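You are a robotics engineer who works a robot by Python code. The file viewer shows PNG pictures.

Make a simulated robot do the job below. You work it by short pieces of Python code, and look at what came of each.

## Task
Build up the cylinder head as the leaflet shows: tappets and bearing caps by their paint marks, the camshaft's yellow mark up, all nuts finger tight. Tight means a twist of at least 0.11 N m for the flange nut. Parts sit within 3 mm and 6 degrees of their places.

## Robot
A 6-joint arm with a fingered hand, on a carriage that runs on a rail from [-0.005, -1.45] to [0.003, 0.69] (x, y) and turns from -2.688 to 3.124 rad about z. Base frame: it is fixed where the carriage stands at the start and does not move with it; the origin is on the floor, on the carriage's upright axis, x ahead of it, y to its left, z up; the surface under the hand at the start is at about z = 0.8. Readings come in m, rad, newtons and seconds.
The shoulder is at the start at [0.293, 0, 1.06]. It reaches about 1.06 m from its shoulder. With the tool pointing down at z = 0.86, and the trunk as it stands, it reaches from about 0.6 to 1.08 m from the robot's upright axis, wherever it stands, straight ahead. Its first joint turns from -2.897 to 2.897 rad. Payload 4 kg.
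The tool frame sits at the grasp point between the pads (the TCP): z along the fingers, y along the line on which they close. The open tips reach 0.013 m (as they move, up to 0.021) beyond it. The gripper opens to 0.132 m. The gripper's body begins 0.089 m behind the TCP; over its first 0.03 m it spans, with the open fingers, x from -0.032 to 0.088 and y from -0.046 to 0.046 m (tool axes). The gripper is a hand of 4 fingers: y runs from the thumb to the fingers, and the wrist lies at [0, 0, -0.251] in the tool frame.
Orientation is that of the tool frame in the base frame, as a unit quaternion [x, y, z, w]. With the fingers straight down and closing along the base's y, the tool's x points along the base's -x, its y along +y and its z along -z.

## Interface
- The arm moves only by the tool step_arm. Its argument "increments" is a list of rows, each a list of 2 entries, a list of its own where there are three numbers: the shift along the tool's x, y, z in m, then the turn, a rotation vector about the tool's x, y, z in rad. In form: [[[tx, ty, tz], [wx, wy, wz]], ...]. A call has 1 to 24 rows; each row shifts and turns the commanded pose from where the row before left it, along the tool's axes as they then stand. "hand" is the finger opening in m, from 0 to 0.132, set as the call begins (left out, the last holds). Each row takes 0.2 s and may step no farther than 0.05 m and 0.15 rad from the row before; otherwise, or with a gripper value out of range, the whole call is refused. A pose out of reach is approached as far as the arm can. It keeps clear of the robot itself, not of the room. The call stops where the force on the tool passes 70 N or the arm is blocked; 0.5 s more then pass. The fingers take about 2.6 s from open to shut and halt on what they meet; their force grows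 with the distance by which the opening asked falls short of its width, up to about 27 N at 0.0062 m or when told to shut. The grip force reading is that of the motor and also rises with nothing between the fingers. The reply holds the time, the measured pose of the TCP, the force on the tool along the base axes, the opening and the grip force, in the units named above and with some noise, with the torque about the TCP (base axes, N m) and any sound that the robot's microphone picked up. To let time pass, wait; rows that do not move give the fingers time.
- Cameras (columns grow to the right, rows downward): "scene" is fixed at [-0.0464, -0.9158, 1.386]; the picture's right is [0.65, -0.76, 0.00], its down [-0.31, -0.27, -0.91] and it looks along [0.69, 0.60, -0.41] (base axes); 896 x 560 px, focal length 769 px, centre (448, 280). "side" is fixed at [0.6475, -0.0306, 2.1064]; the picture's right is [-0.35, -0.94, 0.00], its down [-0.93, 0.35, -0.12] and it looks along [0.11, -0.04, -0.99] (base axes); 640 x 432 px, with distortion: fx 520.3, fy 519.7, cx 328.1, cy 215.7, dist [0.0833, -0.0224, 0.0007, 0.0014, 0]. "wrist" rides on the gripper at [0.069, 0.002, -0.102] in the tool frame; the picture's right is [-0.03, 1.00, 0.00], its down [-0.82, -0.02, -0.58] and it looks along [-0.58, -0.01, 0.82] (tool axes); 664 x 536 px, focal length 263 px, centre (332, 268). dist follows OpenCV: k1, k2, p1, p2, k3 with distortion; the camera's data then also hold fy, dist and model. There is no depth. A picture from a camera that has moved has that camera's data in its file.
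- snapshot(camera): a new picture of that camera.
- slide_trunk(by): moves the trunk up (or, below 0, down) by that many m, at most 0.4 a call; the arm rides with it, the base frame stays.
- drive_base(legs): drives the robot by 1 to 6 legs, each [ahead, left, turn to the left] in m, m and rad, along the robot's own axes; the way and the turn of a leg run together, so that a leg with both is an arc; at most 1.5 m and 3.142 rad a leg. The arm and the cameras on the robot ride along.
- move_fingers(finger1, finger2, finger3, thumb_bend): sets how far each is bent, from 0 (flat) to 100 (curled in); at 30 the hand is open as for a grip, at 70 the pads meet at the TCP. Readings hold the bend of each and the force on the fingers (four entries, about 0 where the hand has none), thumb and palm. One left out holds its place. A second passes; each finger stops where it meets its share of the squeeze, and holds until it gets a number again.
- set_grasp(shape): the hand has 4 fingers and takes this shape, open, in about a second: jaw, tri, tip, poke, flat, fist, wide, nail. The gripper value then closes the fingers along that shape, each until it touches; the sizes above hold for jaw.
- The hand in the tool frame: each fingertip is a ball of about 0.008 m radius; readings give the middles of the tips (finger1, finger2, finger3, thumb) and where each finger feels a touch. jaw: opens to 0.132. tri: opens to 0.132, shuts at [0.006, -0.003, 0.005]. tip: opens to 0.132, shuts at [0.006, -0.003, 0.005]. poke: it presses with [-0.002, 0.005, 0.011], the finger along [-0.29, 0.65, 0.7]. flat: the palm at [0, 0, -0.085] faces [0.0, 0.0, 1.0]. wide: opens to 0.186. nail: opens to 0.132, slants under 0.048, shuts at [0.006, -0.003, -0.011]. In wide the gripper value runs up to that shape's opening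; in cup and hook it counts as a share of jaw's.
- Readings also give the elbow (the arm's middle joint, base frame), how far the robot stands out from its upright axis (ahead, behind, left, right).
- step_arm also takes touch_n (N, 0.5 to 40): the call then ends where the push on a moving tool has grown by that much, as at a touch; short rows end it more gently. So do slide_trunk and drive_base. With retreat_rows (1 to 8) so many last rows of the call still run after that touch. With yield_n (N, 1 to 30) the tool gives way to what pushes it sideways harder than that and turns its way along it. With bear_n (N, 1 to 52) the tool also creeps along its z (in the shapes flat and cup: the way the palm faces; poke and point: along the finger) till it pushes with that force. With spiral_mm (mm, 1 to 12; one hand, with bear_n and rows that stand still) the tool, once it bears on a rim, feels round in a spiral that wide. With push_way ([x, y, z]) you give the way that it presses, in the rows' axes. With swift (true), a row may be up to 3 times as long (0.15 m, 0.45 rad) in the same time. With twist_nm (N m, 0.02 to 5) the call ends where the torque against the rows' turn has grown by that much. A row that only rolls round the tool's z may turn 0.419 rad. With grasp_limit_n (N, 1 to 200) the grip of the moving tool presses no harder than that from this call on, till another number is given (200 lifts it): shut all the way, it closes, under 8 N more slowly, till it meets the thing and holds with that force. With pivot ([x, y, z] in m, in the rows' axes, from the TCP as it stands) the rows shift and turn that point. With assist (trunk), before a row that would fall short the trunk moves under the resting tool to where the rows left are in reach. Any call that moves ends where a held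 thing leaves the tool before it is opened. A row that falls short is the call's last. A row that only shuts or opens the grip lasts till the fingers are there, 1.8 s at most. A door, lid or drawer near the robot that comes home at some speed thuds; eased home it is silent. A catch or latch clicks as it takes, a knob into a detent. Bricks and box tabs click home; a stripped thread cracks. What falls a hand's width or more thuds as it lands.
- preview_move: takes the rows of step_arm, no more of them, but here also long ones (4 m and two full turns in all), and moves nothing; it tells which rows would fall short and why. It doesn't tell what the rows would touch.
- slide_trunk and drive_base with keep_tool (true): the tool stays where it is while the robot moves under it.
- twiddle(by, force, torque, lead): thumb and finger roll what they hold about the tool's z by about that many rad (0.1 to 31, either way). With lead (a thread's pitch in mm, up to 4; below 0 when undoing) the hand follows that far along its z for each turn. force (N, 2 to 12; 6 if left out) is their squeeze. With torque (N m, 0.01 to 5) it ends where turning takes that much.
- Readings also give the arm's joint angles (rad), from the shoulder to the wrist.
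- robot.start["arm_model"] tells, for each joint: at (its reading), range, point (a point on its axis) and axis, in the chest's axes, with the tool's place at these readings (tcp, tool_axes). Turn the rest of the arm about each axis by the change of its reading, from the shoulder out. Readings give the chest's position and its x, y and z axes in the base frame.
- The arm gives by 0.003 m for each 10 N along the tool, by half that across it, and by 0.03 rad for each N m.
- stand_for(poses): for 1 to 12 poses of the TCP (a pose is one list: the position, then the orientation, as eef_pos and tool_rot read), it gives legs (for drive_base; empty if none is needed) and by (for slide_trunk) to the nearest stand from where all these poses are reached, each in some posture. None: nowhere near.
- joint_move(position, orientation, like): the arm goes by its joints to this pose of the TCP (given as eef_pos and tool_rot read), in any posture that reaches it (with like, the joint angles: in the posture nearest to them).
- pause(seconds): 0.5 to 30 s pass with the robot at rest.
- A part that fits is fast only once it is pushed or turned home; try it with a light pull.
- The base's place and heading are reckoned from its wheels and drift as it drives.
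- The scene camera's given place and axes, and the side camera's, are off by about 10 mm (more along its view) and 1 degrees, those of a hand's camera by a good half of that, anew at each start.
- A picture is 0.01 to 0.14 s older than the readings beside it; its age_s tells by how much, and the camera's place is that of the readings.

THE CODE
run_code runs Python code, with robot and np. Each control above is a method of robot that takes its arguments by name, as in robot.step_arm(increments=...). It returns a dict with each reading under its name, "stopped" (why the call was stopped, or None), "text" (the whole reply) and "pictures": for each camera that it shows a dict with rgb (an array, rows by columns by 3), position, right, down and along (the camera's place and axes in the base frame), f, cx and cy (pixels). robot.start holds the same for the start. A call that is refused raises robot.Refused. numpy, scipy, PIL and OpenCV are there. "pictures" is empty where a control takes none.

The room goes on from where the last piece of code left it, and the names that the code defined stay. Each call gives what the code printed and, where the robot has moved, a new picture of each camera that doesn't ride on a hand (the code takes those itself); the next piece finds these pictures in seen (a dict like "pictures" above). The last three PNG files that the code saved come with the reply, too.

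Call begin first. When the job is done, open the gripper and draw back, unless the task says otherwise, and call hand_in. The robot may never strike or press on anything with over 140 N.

Request:
begin()

```text
The code runs in /workdir/runs/start0.
time: 0.0
eef_pos: [0.5286, 0.1163, 1.2114]
tool_rot: [0.001, 1.0, 0.001, 0.001]
wrist_force: [-0.6, -0.6, 0.6]
torque: [-0.01, 0.05, 0.01]
width: 0.1321
grasp_force: 0.1
shape: jaw
bend: [30.0, 30.0, 30.0, 30.0]
finger forces: [0.0, 0.0, 0.1, 0.0, 0.0, 0.1]
fingertips: [[0.0177, 0.074, 0.005], [-0.0185, 0.0743, 0.0052], [-0.018, -0.0741, 0.005], [0.0196, -0.0741, 0.0046]]
joint angles: [-0.463, -0.37, 0.0, 2.066, 0.0, 1.445, -1.108]
elbow: [0.1888, -0.05, 1.4674]
trunk travel left (down, up): [-0.375, 0.253]
robot x, y, heading: [-0.0019, 0.0001, -0.002]
stands out: [0.58, 0.3, 0.92, 1.681]
chest position: [0.2928, -0.0012, 1.0601]
chest axes: [[1.0, 0.0, 0.0], [0.0, 1.0, 0.0], [0.0, 0.0, 1.0]]
at 0 s; pictures: scene, side
```

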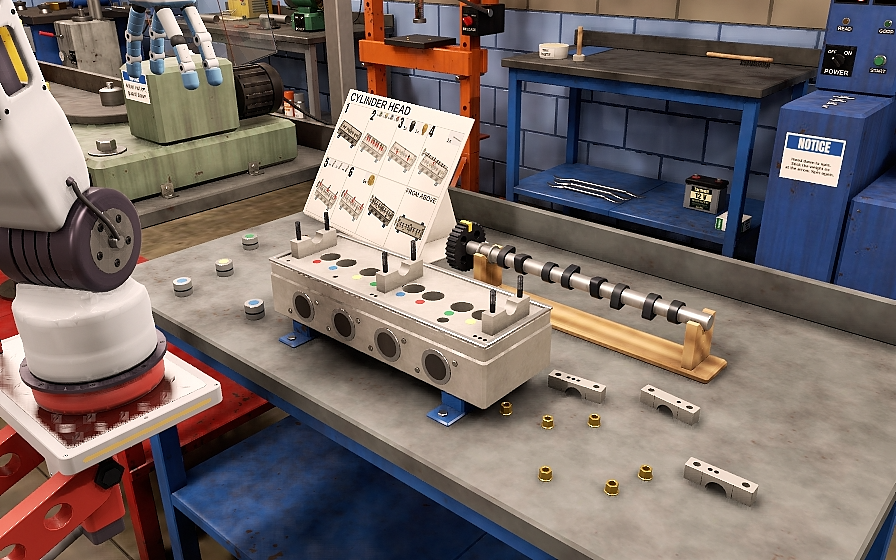

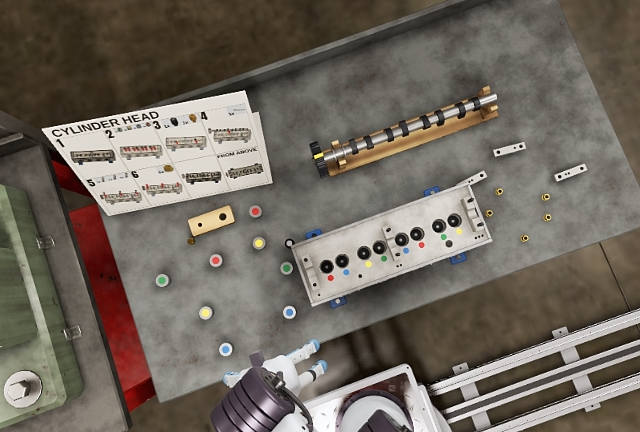

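```python
import numpy as np, cv2, json
from PIL import Image
print({k:(v if k!='pictures' else list(v.keys())) for k,v in robot.start.items()})
for c in ['scene','side','wrist']:
    r=robot.snapshot(camera=c)
    p=r['pictures'][c]
    print(c,{k:v for k,v in p.items() if k!='rgb'})
    Image.fromarray(p['rgb']).save(f'{c}0.png')
im=Image.open('scene0.png').crop((290,80,490,270)).resize((1200,1140),Image.LANCZOS); im.save('a.png')
im=Image.open('side0.png').crop((30,80,300,230)).resize((1350,750),Image.LANCZOS); im.save('b.png')
Image.open('wrist0.png').save('c.png')
```

```text
{'stopped': None, 'text': 'time: 0.0\neef_pos: [0.5286, 0.1163, 1.2114]\ntool_rot: [0.001, 1.0, 0.001, 0.001]\nwrist_force: [-0.6, -0.6, 0.6]\ntorque: [-0.01, 0.05, 0.01]\nwidth: 0.1321\ngrasp_force: 0.1\nshape: jaw\nbend: [30.0, 30.0, 30.0, 30.0]\nfinger forces: [0.0, 0.0, 0.1, 0.0, 0.0, 0.1]\nfingertips: [[0.0177, 0.074, 0.005], [-0.0185, 0.0743, 0.0052], [-0.018, -0.0741, 0.005], [0.0196, -0.0741, 0.0046]]\njoint angles: [-0.463, -0.37, 0.0, 2.066, 0.0, 1.445, -1.108]\nelbow: [0.1888, -0.05, 1.4674]\ntrunk travel left (down, up): [-0.375, 0.253]\nrobot x, y, heading: [-0.0019, 0.0001, -0.002]\nstands out: [0.58, 0.3, 0.92, 1.681]\nchest position: [0.2928, -0.0012, 1.0601]\nchest axes: [[1.0, 0.0, 0.0], [0.0, 1.0, 0.0], [0.0, 0.0, 1.0]]', 'time': 0.0, 'eef_pos': [0.5286, 0.1163, 1.2114], 'tool_rot': [0.001, 1.0, 0.001, 0.001], 'wrist_force': [-0.6, -0.6, 0.6], 'torque': [-0.01, 0.05, 0.01], 'width': 0.1321, 'grasp_force': 0.1, 'shape': 'jaw', 'bend': [30.0, 30.0, 30.0, 30.0], 'finger forces': [0.0, 0.0, 0.1, 0.0, 0.0, 0.1], 'fingertips': [[0.0177, 0.074, 0.005], [-0.0185, 0.0743, 0.0052], [-0.018, -0.0741, 0.005], [0.0196, -0.0741, 0.0046]], 'joint angles': [-0.463, -0.37, 0.0, 2.066, 0.0, 1.445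, -1.108], 'elbow': [0.1888, -0.05, 1.4674], 'trunk travel left (down, up)': [-0.375, 0.253], 'robot x, y, heading': [-0.0019, 0.0001, -0.002], 'stands out': [0.58, 0.3, 0.92, 1.681], 'chest position': [0.2928, -0.0012, 1.0601], 'chest axes': [[1.0, 0.0, 0.0], [0.0, 1.0, 0.0], [0.0, 0.0, 1.0]], 'pictures': ['scene', 'wrist', 'side'], 'arm_model': {'at': [-0.46234, -0.36966, 0.0, 2.06612, -0.00017, 1.44513, -1.10846], 'range': [[-2.86234, 2.86234], [-1.46608, 2.05949], [0.0, 0.0], [0.03491, 2.56563], [-2.86234, 2.86234], [-2.00713, 2.00713], [-3.00197, 3.00197]], 'point': [[0.0, 0.0, -0.1625], [0.0, 0.0, 0.0], [-0.0411, -0.0205, 0.1186], [-0.1037, -0.0517, 0.4098], [0.0077, 0.0038, 0.4345], [0.2347, 0.117, 0.4024], [0.2347, 0.117, 0.3324]], 'axis': [[0.0, 0.0, -1.0], [-0.446, 0.895, 0.0], [0.0, 0.0, 0.0], [-0.446, 0.895, 0.0], [0.888, 0.4425, -0.1254], [-0.446, 0.895, -0.0001], [0.0, -0.0001, -1.0]], 'slides': [False, False, False, False, False, False, False], 'tcp': [0.2347, 0.1169, 0.1511], 'tool_axes': [[-1.0, 0.0, 0.0], [0.0, 1.0, -0.0001], [0.0, -0.0001, -1.0]]}}
scene {'position': array([-0.0464, -0.9158,  1.386 ]), 'right': array([ 0.654 , -0.7565,  0.    ]), 'down': array([-0.3084, -0.2667, -0.9131]), 'along': array([ 0.6907,  0.5972, -0.4077]), 'f': 769.3, 'cx': 448.0, 'cy': 280.0, 'age_s': 0.115}
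side {'position': array([ 0.6475, -0.0306,  2.1064]), 'right': array([-0.3484, -0.9374,  0.    ]), 'down': array([-0.9308,  0.3459, -0.1179]), 'along': array([ 0.1105, -0.0411, -0.993 ]), 'f': 520.3, 'cx': 328.1, 'cy': 215.7, 'fy': 519.7, 'dist': array([ 0.0833, -0.0224,  0.0007,  0.0014,  0.    ]), 'model': 'radial', 'age_s': 0.124}
wrist {'position': array([0.4601, 0.1187, 1.3127]), 'right': array([2.580e-02, 9.997e-01, 5.000e-04]), 'down': array([ 0.8163, -0.0214,  0.5772]), 'along': array([ 0.577 , -0.0145, -0.8166]), 'f': 262.7, 'cx': 332.0, 'cy': 268.0, 'age_s': 0.042}
at 0 s; pictures: a.png, b.png, c.png
```

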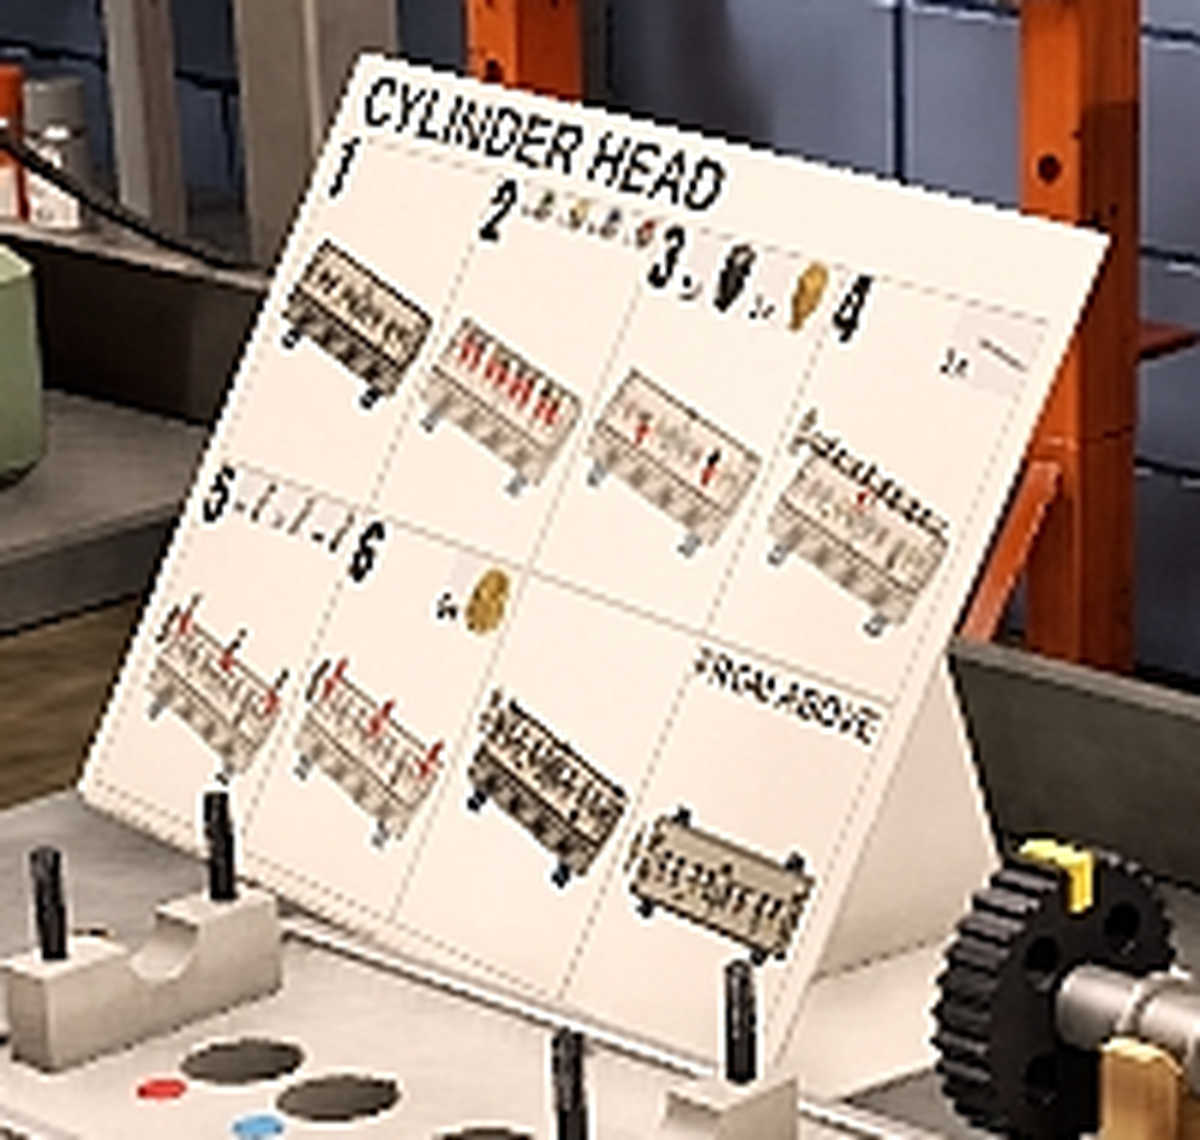

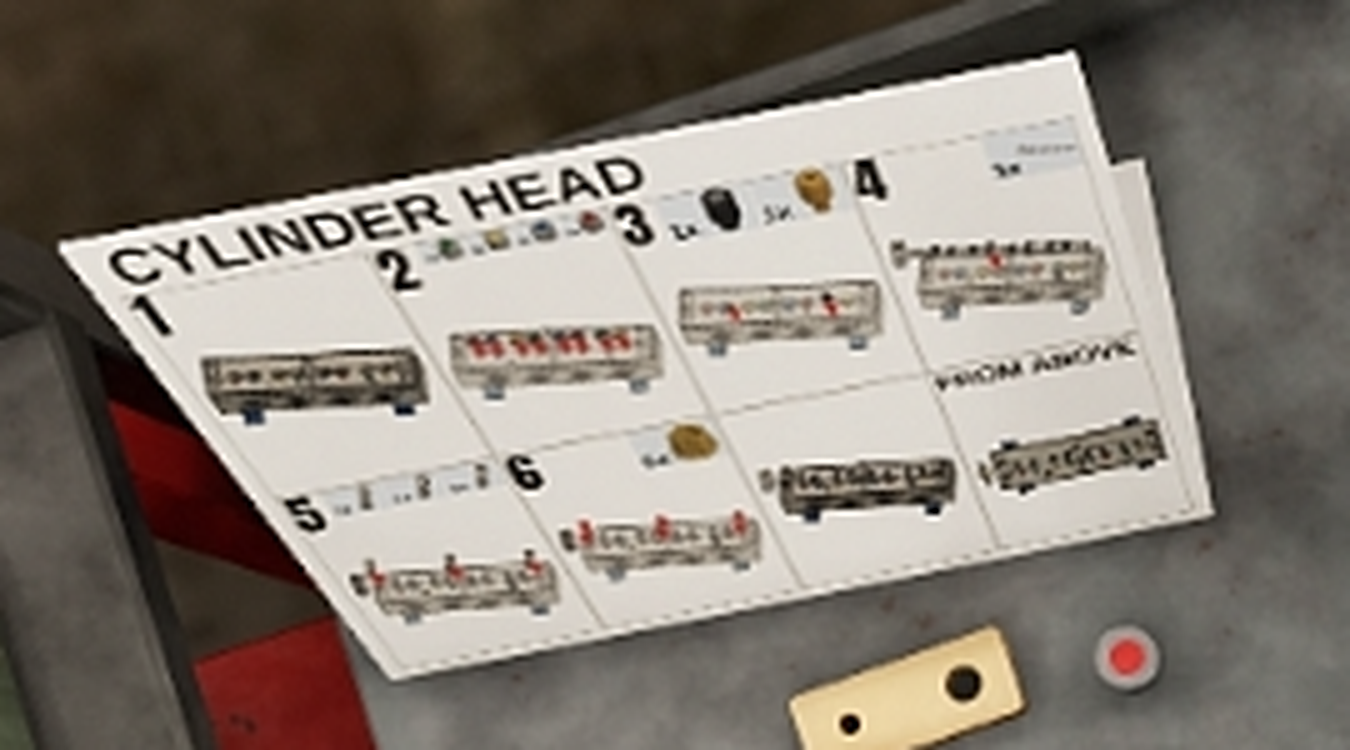

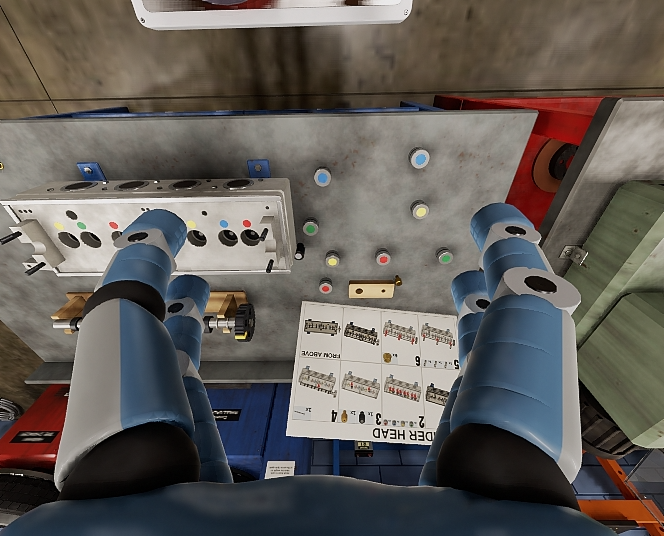

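```python
im=Image.open('side0.png').crop((140,180,340,370)).resize((1200,1140),Image.LANCZOS); im.save('a.png')
im=Image.open('side0.png').crop((280,70,610,330)).resize((1485,1170),Image.LANCZOS); im.save('b.png')
im=Image.open('scene0.png').crop((250,190,780,520)).resize((1590,990),Image.LANCZOS); im.save('c.png')
```

```text
at 0 s; pictures: a.png, b.png, c.png
```

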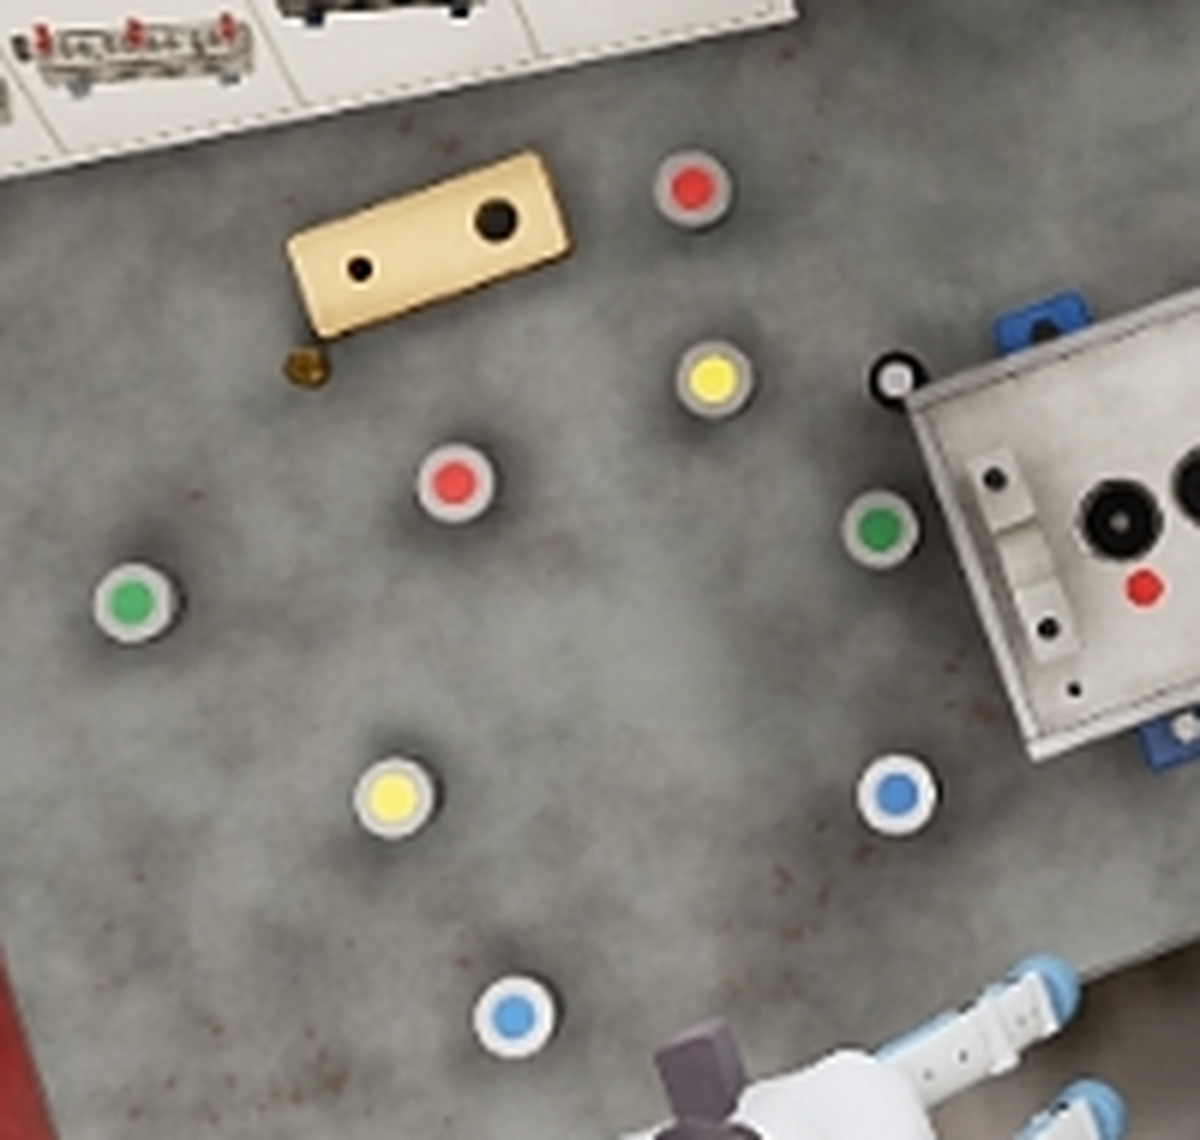

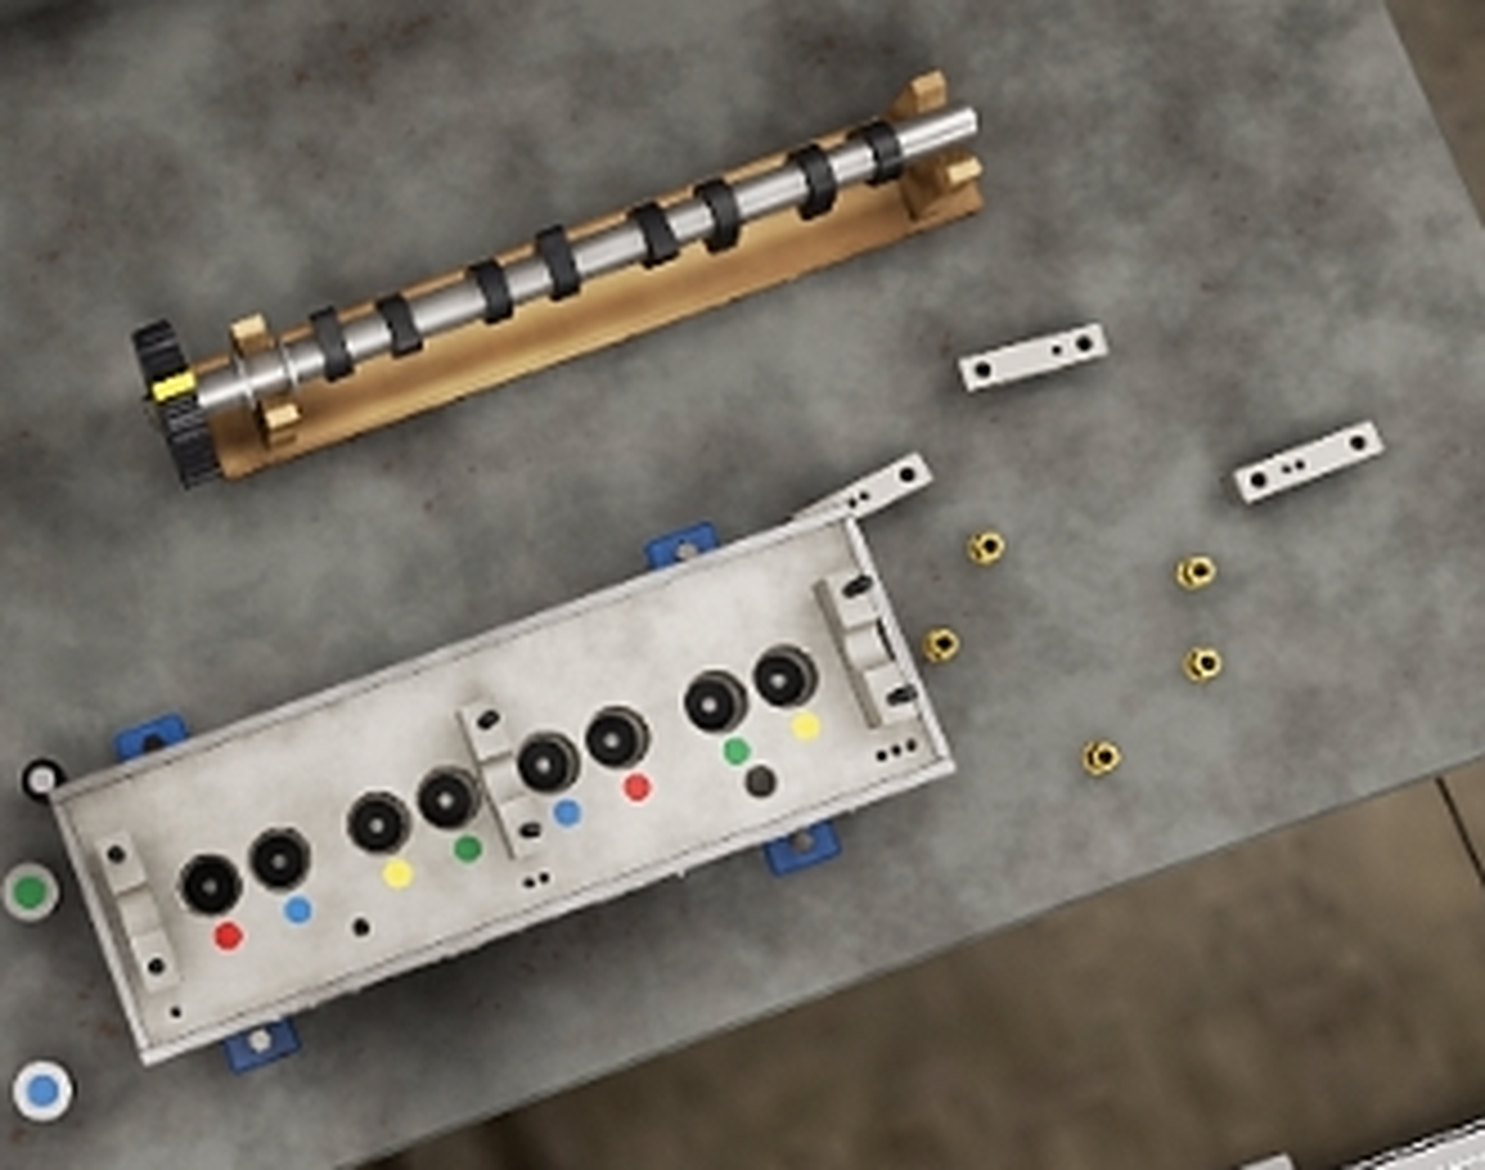

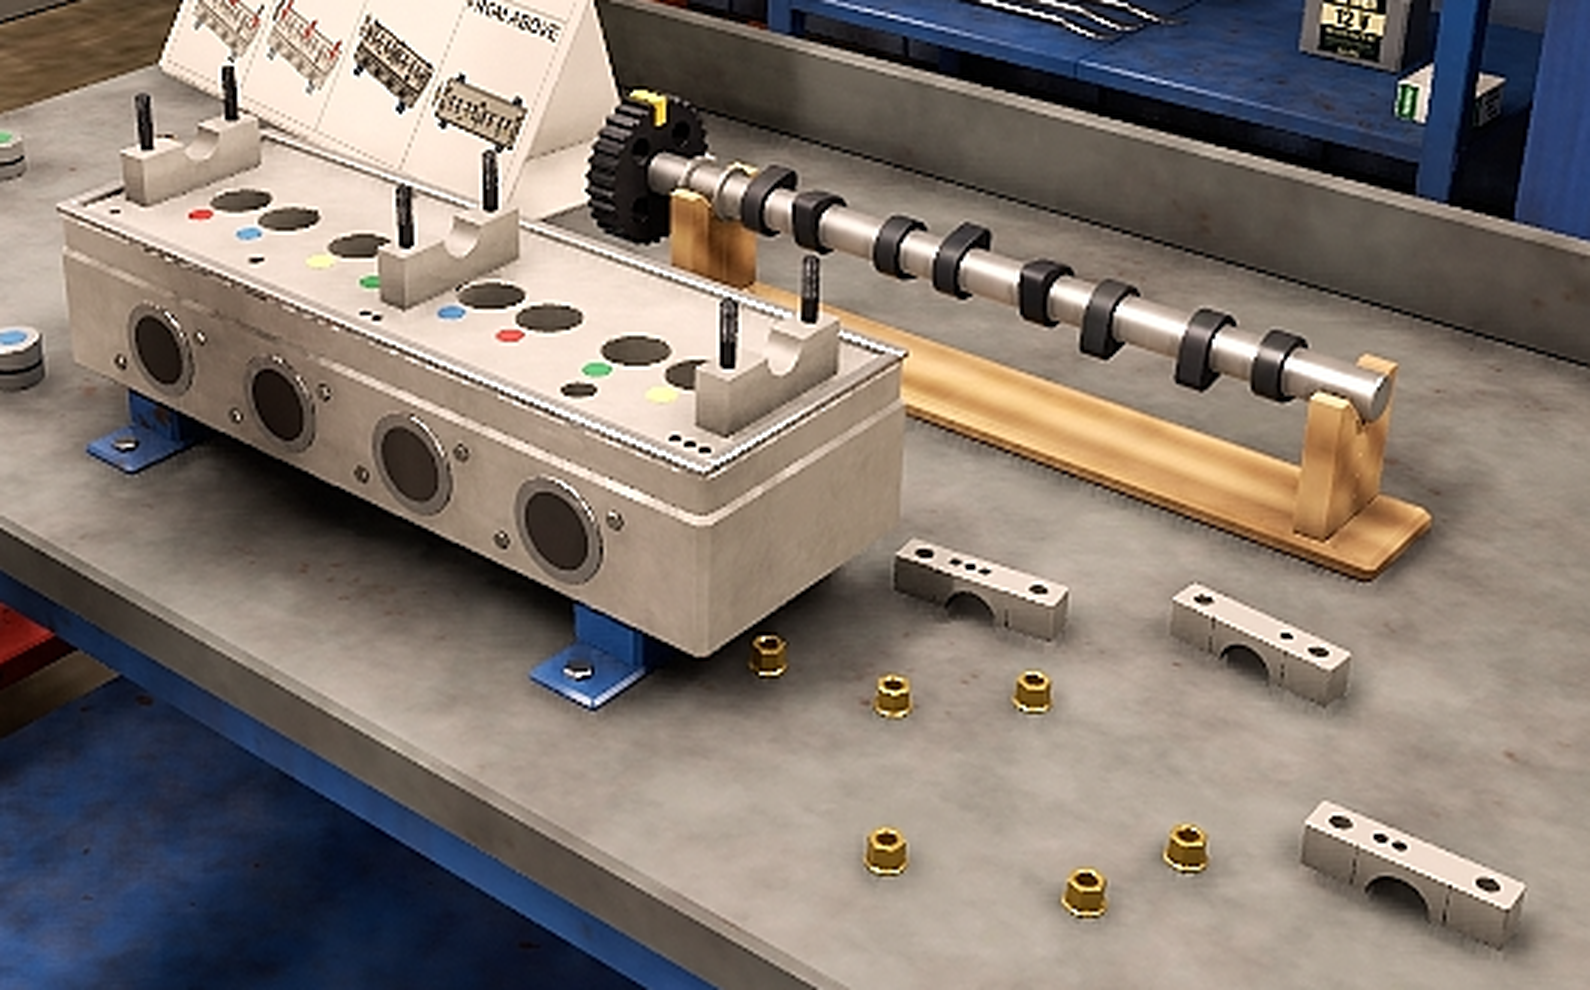

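```python
from scipy.spatial.transform import Rotation as Rot
import pickle, time
np.set_printoptions(precision=4,suppress=True,linewidth=160)
def camR(p): return np.array([p['right'],p['down'],p['along']],float).T
def ray(p,u,v):
    f=p['f']; fy=p.get('fy',f)
    if p.get('dist') is not None:
        K=np.array([[f,0,p['cx']],[0,fy,p['cy']],[0,0,1.]])
        x,y=cv2.undistortPoints(np.array([[[u,v]]],float),K,np.array(p['dist'],float))[0,0]
    else: x,y=(u-p['cx'])/f,(v-p['cy'])/fy
    d=camR(p)@np.array([x,y,1.]); return np.array(p['position'],float),d/np.linalg.norm(d)
def onz(p,u,v,z):
    o,d=ray(p,u,v); return o+d*(z-o[2])/d[2]
def proj(p,X):
    X=np.atleast_2d(X); c=(X-np.array(p['position']))@camR(p)
    x=c[:,0]/c[:,2]; y=c[:,1]/c[:,2]
    if p.get('dist') is not None:
        k1,k2,p1,p2,k3=p['dist']; r2=x*x+y*y; k=1+k1*r2+k2*r2*r2+k3*r2**3
        x,y=x*k+2*p1*x*y+p2*(r2+2*x*x), y*k+p1*(r2+2*y*y)+2*p2*x*y
    return np.stack([p['cx']+p['f']*x,p['cy']+p.get('fy',p['f'])*y],1)
def tri(obs):
    A=np.zeros((3,3));b=np.zeros(3)
    for p,u,v in obs:
        o,d=ray(p,u,v); M=np.eye(3)-np.outer(d,d); A+=M;b+=M@o
    X=np.linalg.solve(A,b); return X
S0=robot.start['pictures']['side']; C0=robot.start['pictures']['scene']; W0=robot.start['pictures']['wrist']
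for n,(u,v) in dict(gr1=(162,280),red1=(216,260.5),red2=(255,211.5),y1=(259,243),y2=(206,313),b1=(226,349.5),b2=(289.5,312),gr2=(286.5,268),brass=(191,241),black=(289.5,243)).items():
    print(n,onz(S0,u,v,0.82))
for n,(u,v) in dict(leafBL=(108,216),leafBR=(272,183)).items(): print(n,onz(S0,u,v,0.80))
print('leaf TR',tri([(S0,245,90),(C0,475,119)]),'TL',tri([(S0,42,128),(C0,350,89)]))
print('head corner',tri([(S0,492,240.5),(C0,486,347)]),tri([(S0,312.5,306),(C0,269,260)]),tri([(S0,469,184.5),(C0,552,307)]))
print('nut',tri([(S0,524.5,238),(C0,545.5,470)]))
print('gear top',tri([(S0,318.5,156),(C0,466,222)]), 'shaft end',tri([(S0,497,97),(C0,708,322)]))
print('bore1',tri([(S0,327,266.5),(C0,330,257)]),'bore7',tri([(S0,439,226),(C0,462,307)]))
```

```text
gr1 [0.7838 0.3501 0.82  ]
red1 [0.7827 0.2128 0.82  ]
red2 [0.864  0.0831 0.82  ]
y1 [0.7864 0.0999 0.82  ]
y2 [0.6712 0.2759 0.82  ]
b1 [0.573  0.2583 0.82  ]
b2 [0.6024 0.0862 0.82  ]
gr2 [0.7048 0.0571 0.82  ]
brass [0.8495 0.2547 0.82  ]
black [0.7601 0.0294 0.82  ]
leafBL [0.9839 0.431  0.8   ]
leafBR [0.9213 0.02   0.8   ]
leaf TR [ 1.0701 -0.0089  1.0725] TL [1.1303 0.3978 1.0734]
head corner [ 0.6016 -0.4092  0.9286] [0.6043 0.0212 0.9265] [ 0.7387 -0.4108  0.9317]
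nut [ 0.5754 -0.521   0.8166]
gear top [ 0.9207 -0.1118  0.933 ] shaft end [ 0.9124 -0.5614  0.8927]
bore1 [ 0.6753 -0.04    0.9256] bore7 [ 0.6731 -0.3115  0.9251]
at 0 s; pictures: none, as the robot has not moved
```

```python
R0=np.array([[-1.,0,0],[0,1,0],[0,0,-1]])
def Rz(a): return Rot.from_euler('z',a,degrees=True).as_matrix()
def Ry(a): return Rot.from_euler('y',a,degrees=True).as_matrix()
def Rx(a): return Rot.from_euler('x',a,degrees=True).as_matrix()
last={'r':robot.start}
def st():
    r=robot.snapshot(camera='wrist'); last['r']=r; return r
def pose(r=None):
    r=r or last['r']; return np.array(r['eef_pos'],float),Rot.from_quat(r['tool_rot']).as_matrix()
def mkrows(p0,Ra,p1,Rb,step=0.045,astep=0.14):
    rv=Rot.from_matrix(Ra.T@Rb).as_rotvec()
    n=int(max(1,np.ceil(np.linalg.norm(p1-p0)/step),np.ceil(np.linalg.norm(rv)/astep)))
    rows=[];Rc=Ra.copy()
    for i in range(n):
        rows.append([list(map(float,Rc.T@(p1-p0)/n)),list(map(float,rv/n))]); Rc=Rc@Rot.from_rotvec(rv/n).as_matrix()
    return rows
def show(r,tag=''):
    p,R=pose(r); e=Rot.from_matrix(R@R0.T).as_euler('xyz',degrees=True)
    print(tag,'t',r['time'],'p',p,'rpy',np.round(e,2),'F',r['wrist_force'],'T',r['torque'],'w',r['width'],'g',r['grasp_force'],'stop',r['stopped'])
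r=st(); print([k for k in r.keys()])
for i in range(4):
    r=st(); print(r['eef_pos'],r['tool_rot'],r['pictures']['wrist']['position'],r['pictures']['wrist']['along'],r['time'])
p,R=pose()
Rt=Rz(-8)@Ry(-22)@R0
pt=np.array([0.88,0.22,1.04])
print(robot.preview_move(increments=mkrows(p,R,pt,Rt))['text'])
```

```text
['stopped', 'text', 'taken', 'pictures']
Traceback (most recent call last):
  File "code4", line 23, in <module>
    r=st(); print(r['eef_pos'],r['tool_rot'],r['pictures']['wrist']['position'],r['pictures']['wrist']['along'],r['time'])
                  ~^^^^^^^^^^^
KeyError: 'eef_pos'
at 0 s; pictures: none, as the robot has not moved
```

```python
print(r['text'],r['taken'])
last['r']=robot.start
Z=[[0,0,0],[0,0,0]]
def arm(rows,**k):
    r=robot.step_arm(increments=rows,**k); last['r']=r; return r
def snap(c='wrist'):
    return robot.snapshot(camera=c)['pictures'][c]
for i in range(4):
    t0=time.time(); r=arm([Z]); w=snap(); print(r['eef_pos'],r['tool_rot'],w['position'],w['along'],r['time'],list(r['pictures'].keys()),time.time()-t0)
print(r['text'])
p,R=pose()
Rt=Rz(-8)@Ry(-22)@R0
pt=np.array([0.88,0.22,1.04])
print(robot.preview_move(increments=mkrows(p,R,pt,Rt))['text'])
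```

```text
taken 
[0.5286, 0.1163, 1.2114] [0.001, 1.0, 0.001, 0.001] [0.4601 0.1186 1.3126] [ 0.5771 -0.0146 -0.8166] 0.3 [] 1.707165241241455
[0.5286, 0.1163, 1.2114] [0.001, 1.0, 0.001, 0.001] [0.4601 0.1187 1.3126] [ 0.577  -0.0145 -0.8166] 0.6 [] 1.4206151962280273
[0.5286, 0.1163, 1.2114] [0.001, 1.0, 0.001, 0.001] [0.4601 0.1187 1.3127] [ 0.5771 -0.0145 -0.8166] 0.9 [] 1.4004857540130615
[0.5286, 0.1163, 1.2114] [0.001, 1.0, 0.001, 0.001] [0.4601 0.1187 1.3127] [ 0.5771 -0.0145 -0.8166] 1.2 [] 1.48746657371521
time: 1.2
eef_pos: [0.5286, 0.1163, 1.2114]
tool_rot: [0.001, 1.0, 0.001, 0.001]
wrist_force: [0.3, 0.3, 1.0]
mean force: [0.12, -0.17, -0.59]
torque: [-0.01, 0.0, 0.0]
width: 0.1321
grasp_force: 0.2
shape: jaw
bend: [30.0, 30.0, 30.0, 30.0]
finger forces: [0.0, 0.0, 0.0, 0.0, 0.0, 0.0]
fingertips: [[0.0177, 0.074, 0.005], [-0.0185, 0.0743, 0.0052], [-0.018, -0.0741, 0.005], [0.0196, -0.0741, 0.0046]]
joint angles: [-0.463, -0.37, 0.0, 2.066, 0.0, 1.445, -1.108]
elbow: [0.1888, -0.05, 1.4674]
joints allow a turn about the tool's z of: [4.014, -1.745]
trunk travel left (down, up): [-0.375, 0.253]
robot x, y, heading: [-0.0019, 0.0001, -0.002]
stands out: [0.58, 0.3, 0.92, 1.681]
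chest position: [0.2928, -0.0012, 1.0601]
chest axes: [[1.0, 0.0, 0.0], [0.0, 1.0, 0.0], [0.0, 0.0, 1.0]]
every row is in reach
fingertips at the last pose, as now bent (base frame): [[0.874, 0.296, 1.027], [0.907, 0.292, 1.04], [0.887, 0.145, 1.041], [0.854, 0.15, 1.027]]
at 1 s; pictures: scene, side
```

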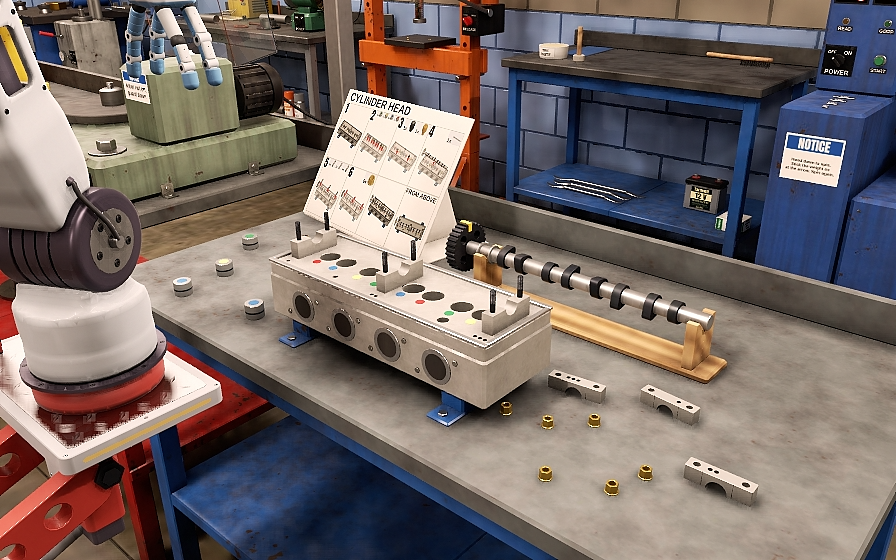

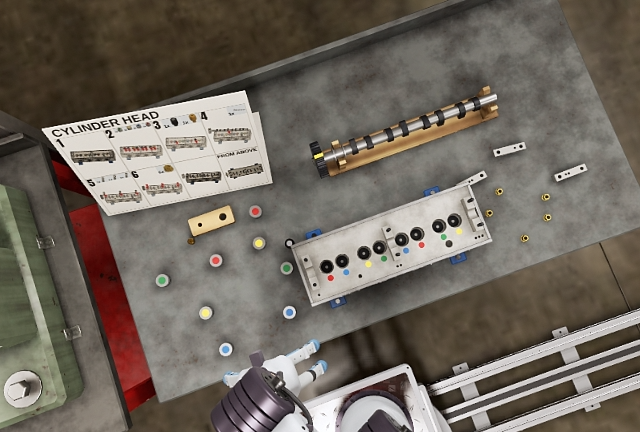

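```python
def goto(pt,Rt=None,step=0.04,astep=0.13,fix=0,tag=None,**k):
    pt=np.array(pt,float); p,R=pose()
    if Rt is None: Rt=R
    rows=mkrows(p,R,pt,Rt,step,astep)
    while rows:
        r=arm(rows[:24],**k); rows=rows[24:]
        if r['stopped']: print('STOPPED',r['stopped']); break
    for i in range(fix):
        if r['stopped']: break
        p,R=pose()
        if np.linalg.norm(p-pt)<0.0003 and Rot.from_matrix(R.T@Rt).magnitude()<0.004: break
        r=arm(mkrows(p,R,pt,Rt),**{a:b for a,b in k.items() if a!='hand'})
    if tag is not None: show(r,tag)
    return r
PICS={}
def wpic(name):
    w=snap('wrist'); w=dict(w); w['tp'],w['tR']=pose(); PICS[name]=w; return w
def save(img,name,box=None,s=2,rot=False):
    im=Image.fromarray(img if isinstance(img,np.ndarray) else img['rgb'])
    if box is not None: im=im.crop(box)
    im=im.resize((int(im.width*s),int(im.height*s)),Image.LANCZOS)
    if rot: im=im.rotate(180)
    im.save(name)
goto([0.70,0.2,1.15],R0,tag='a'); wpic('o1')
goto(pt,Rt,tag='b'); w=wpic('l1'); save(w,'a.png',s=2,rot=True); save(PICS['o1'],'b.png',s=2,rot=True)
```

```text
a t 2.9 p [0.7003 0.2006 1.1489] rpy [ 0.    0.   -0.11] F [-0.7, -0.4, 0.5] T [-0.01, 0.02, -0.01] w 0.1321 g 0.1 stop None
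b t 4.6 p [0.8795 0.2213 1.0392] rpy [ -0.26 -21.74  -7.77] F [0.3, 0.1, -0.1] T [0.04, 0.0, -0.02] w 0.1321 g 0.0 stop None
at 5 s; pictures: scene, side, a.png, b.png
```

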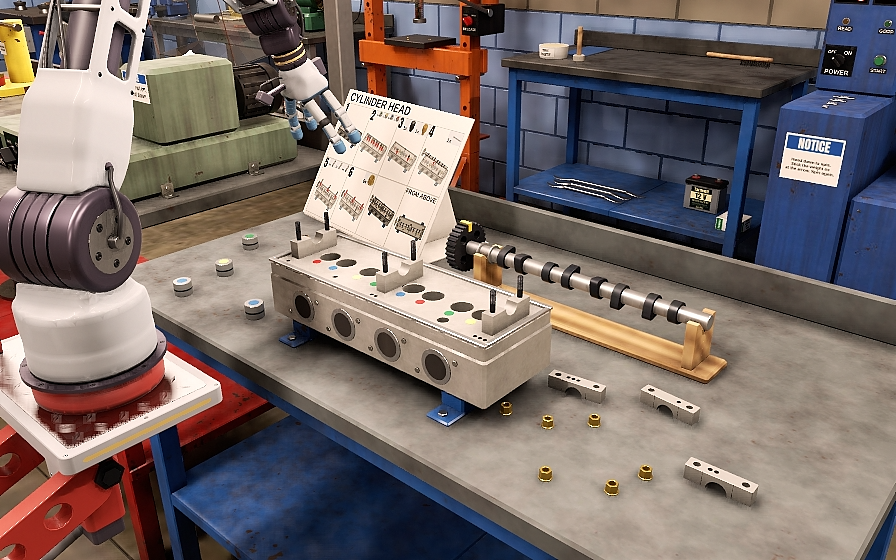

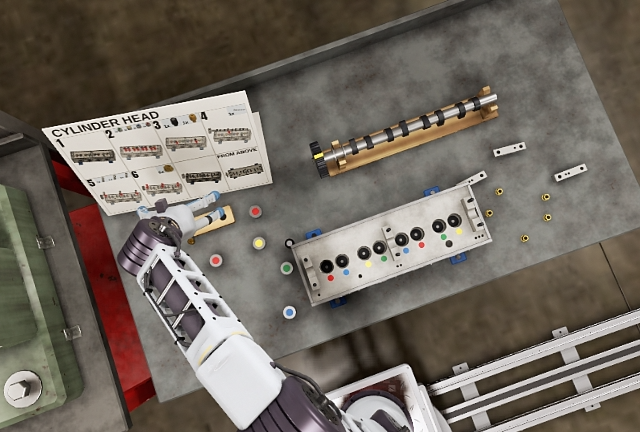

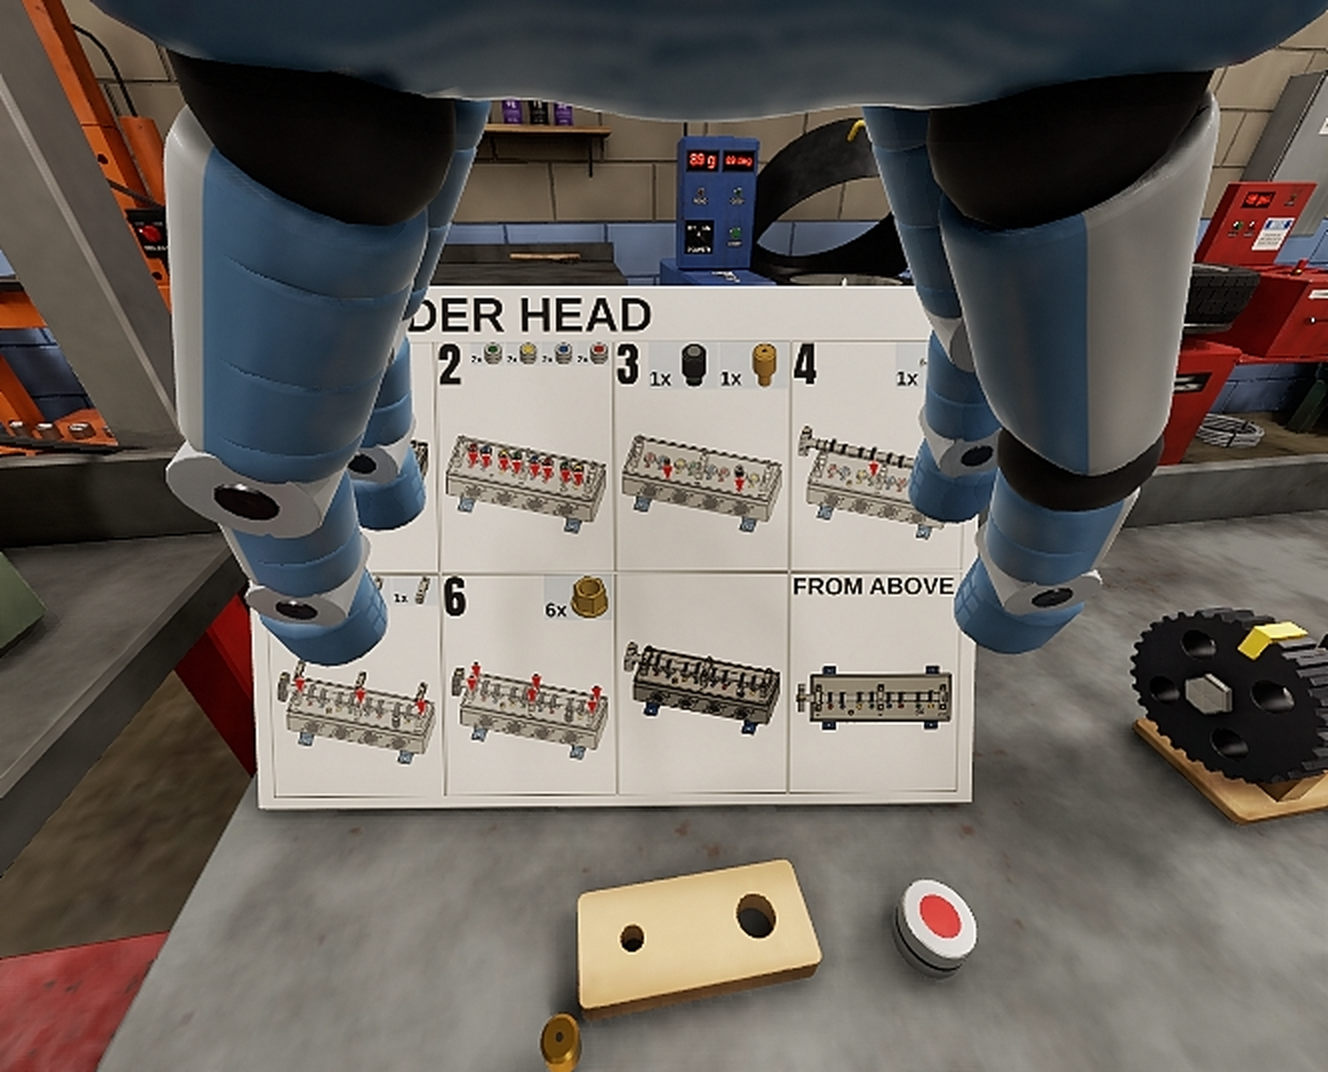

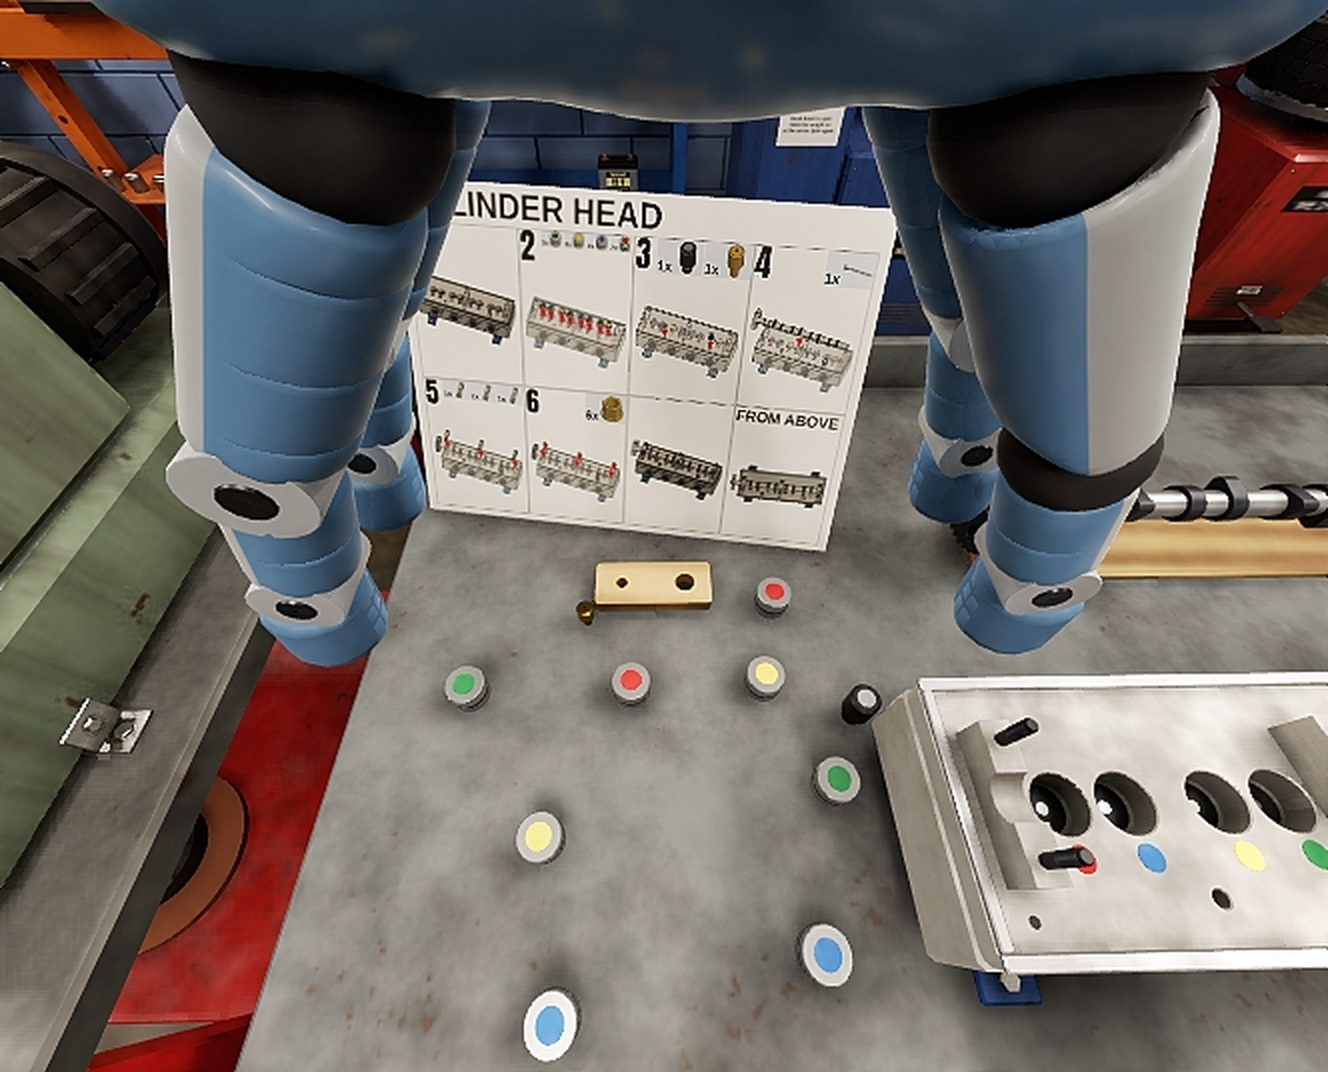

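```python
def ur(X,Y,s=2): return (664-X/s-0.5,536-Y/s-0.5)
A=PICS['o1'];B=PICS['l1']
BR=tri([(A,*ur(826,550)),(B,*ur(972,801))]); BL=tri([(A,*ur(428,509)),(B,*ur(259,808))])
M=tri([(A,*ur(635,236)),(B,*ur(615,342))]); print(BR,BL,M)
n=np.cross(BL-BR,M-BR); n/=np.linalg.norm(n); 
if n[0]>0:n=-n
print(n)
ex=(BR-BL)/np.linalg.norm(BR-BL); eu=np.cross(n,ex); print(ex,eu,np.linalg.norm(BR-BL),(M-BL)@eu)
print('red tappet',tri([(A,*ur(774,591)),(B,*ur(938,916))]))
print('brass',tri([(A,*ur(584,607)),(B,*ur(560,1036))]))
```

```text
[0.9244 0.0276 0.8004] [1.0027 0.4601 0.7823] [1.0758 0.2147 1.0402]
[-0.8889  0.1785  0.4219]
[-0.178  -0.9832  0.041 ] [ 0.4221 -0.0387  0.9057] 0.43996780937949753 0.2738956997369752
red tappet [0.8673 0.0927 0.8195]
brass [0.8547 0.2692 0.8182]
at 5 s; pictures: none, as the robot has not moved
```

```python
def lpt(a,b): return BL+ex*a+eu*b
def clear(p,R):
    pts=np.array([[x,y,z] for x in(-0.035,0.035) for y in(-0.082,0.082) for z in(-0.138,0.013)])@R.T+p
    return ((pts-BR)@n).min(), pts[:,2].min()
Rl=Rz(-11)@Ry(-8)@R0
for nm,a,b in [('p3',0.275,0.20),('p8',0.37,0.075)]:
    c=lpt(a,b); 
    p=c+n*0.068+eu*0.005
    print(nm,c,p,clear(p,Rl))
    goto(p,Rl,tag=nm); w=wpic(nm)
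save(PICS['p3'],'a.png',box=(170,200,500,460),s=4,rot=True); save(PICS['p8'],'b.png',box=(170,200,500,460),s=4,rot=True)
```

```text
p3 [1.0382 0.182  0.9747] [0.9798 0.194  1.008 ] (np.float64(0.03109690648308771), np.float64(0.9902073100791802))
p3 t 5.7 p [0.9774 0.192  1.0076] rpy [  0.06  -7.83 -10.93] F [1.0, 0.5, -0.3] T [0.02, 0.0, 0.0] w 0.1321 g 0.1 stop None
p8 [0.9685 0.0935 0.8654] [0.9102 0.1054 0.8986] (np.float64(0.031096906483087616), np.float64(0.8808853734404888))
p8 t 7.0 p [0.9122 0.1058 0.8992] rpy [  0.09  -8.06 -11.05] F [0.5, 0.5, 0.6] T [0.03, -0.05, -0.03] w 0.1321 g 0.1 stop None
at 7 s; pictures: scene, side, a.png, b.png
```

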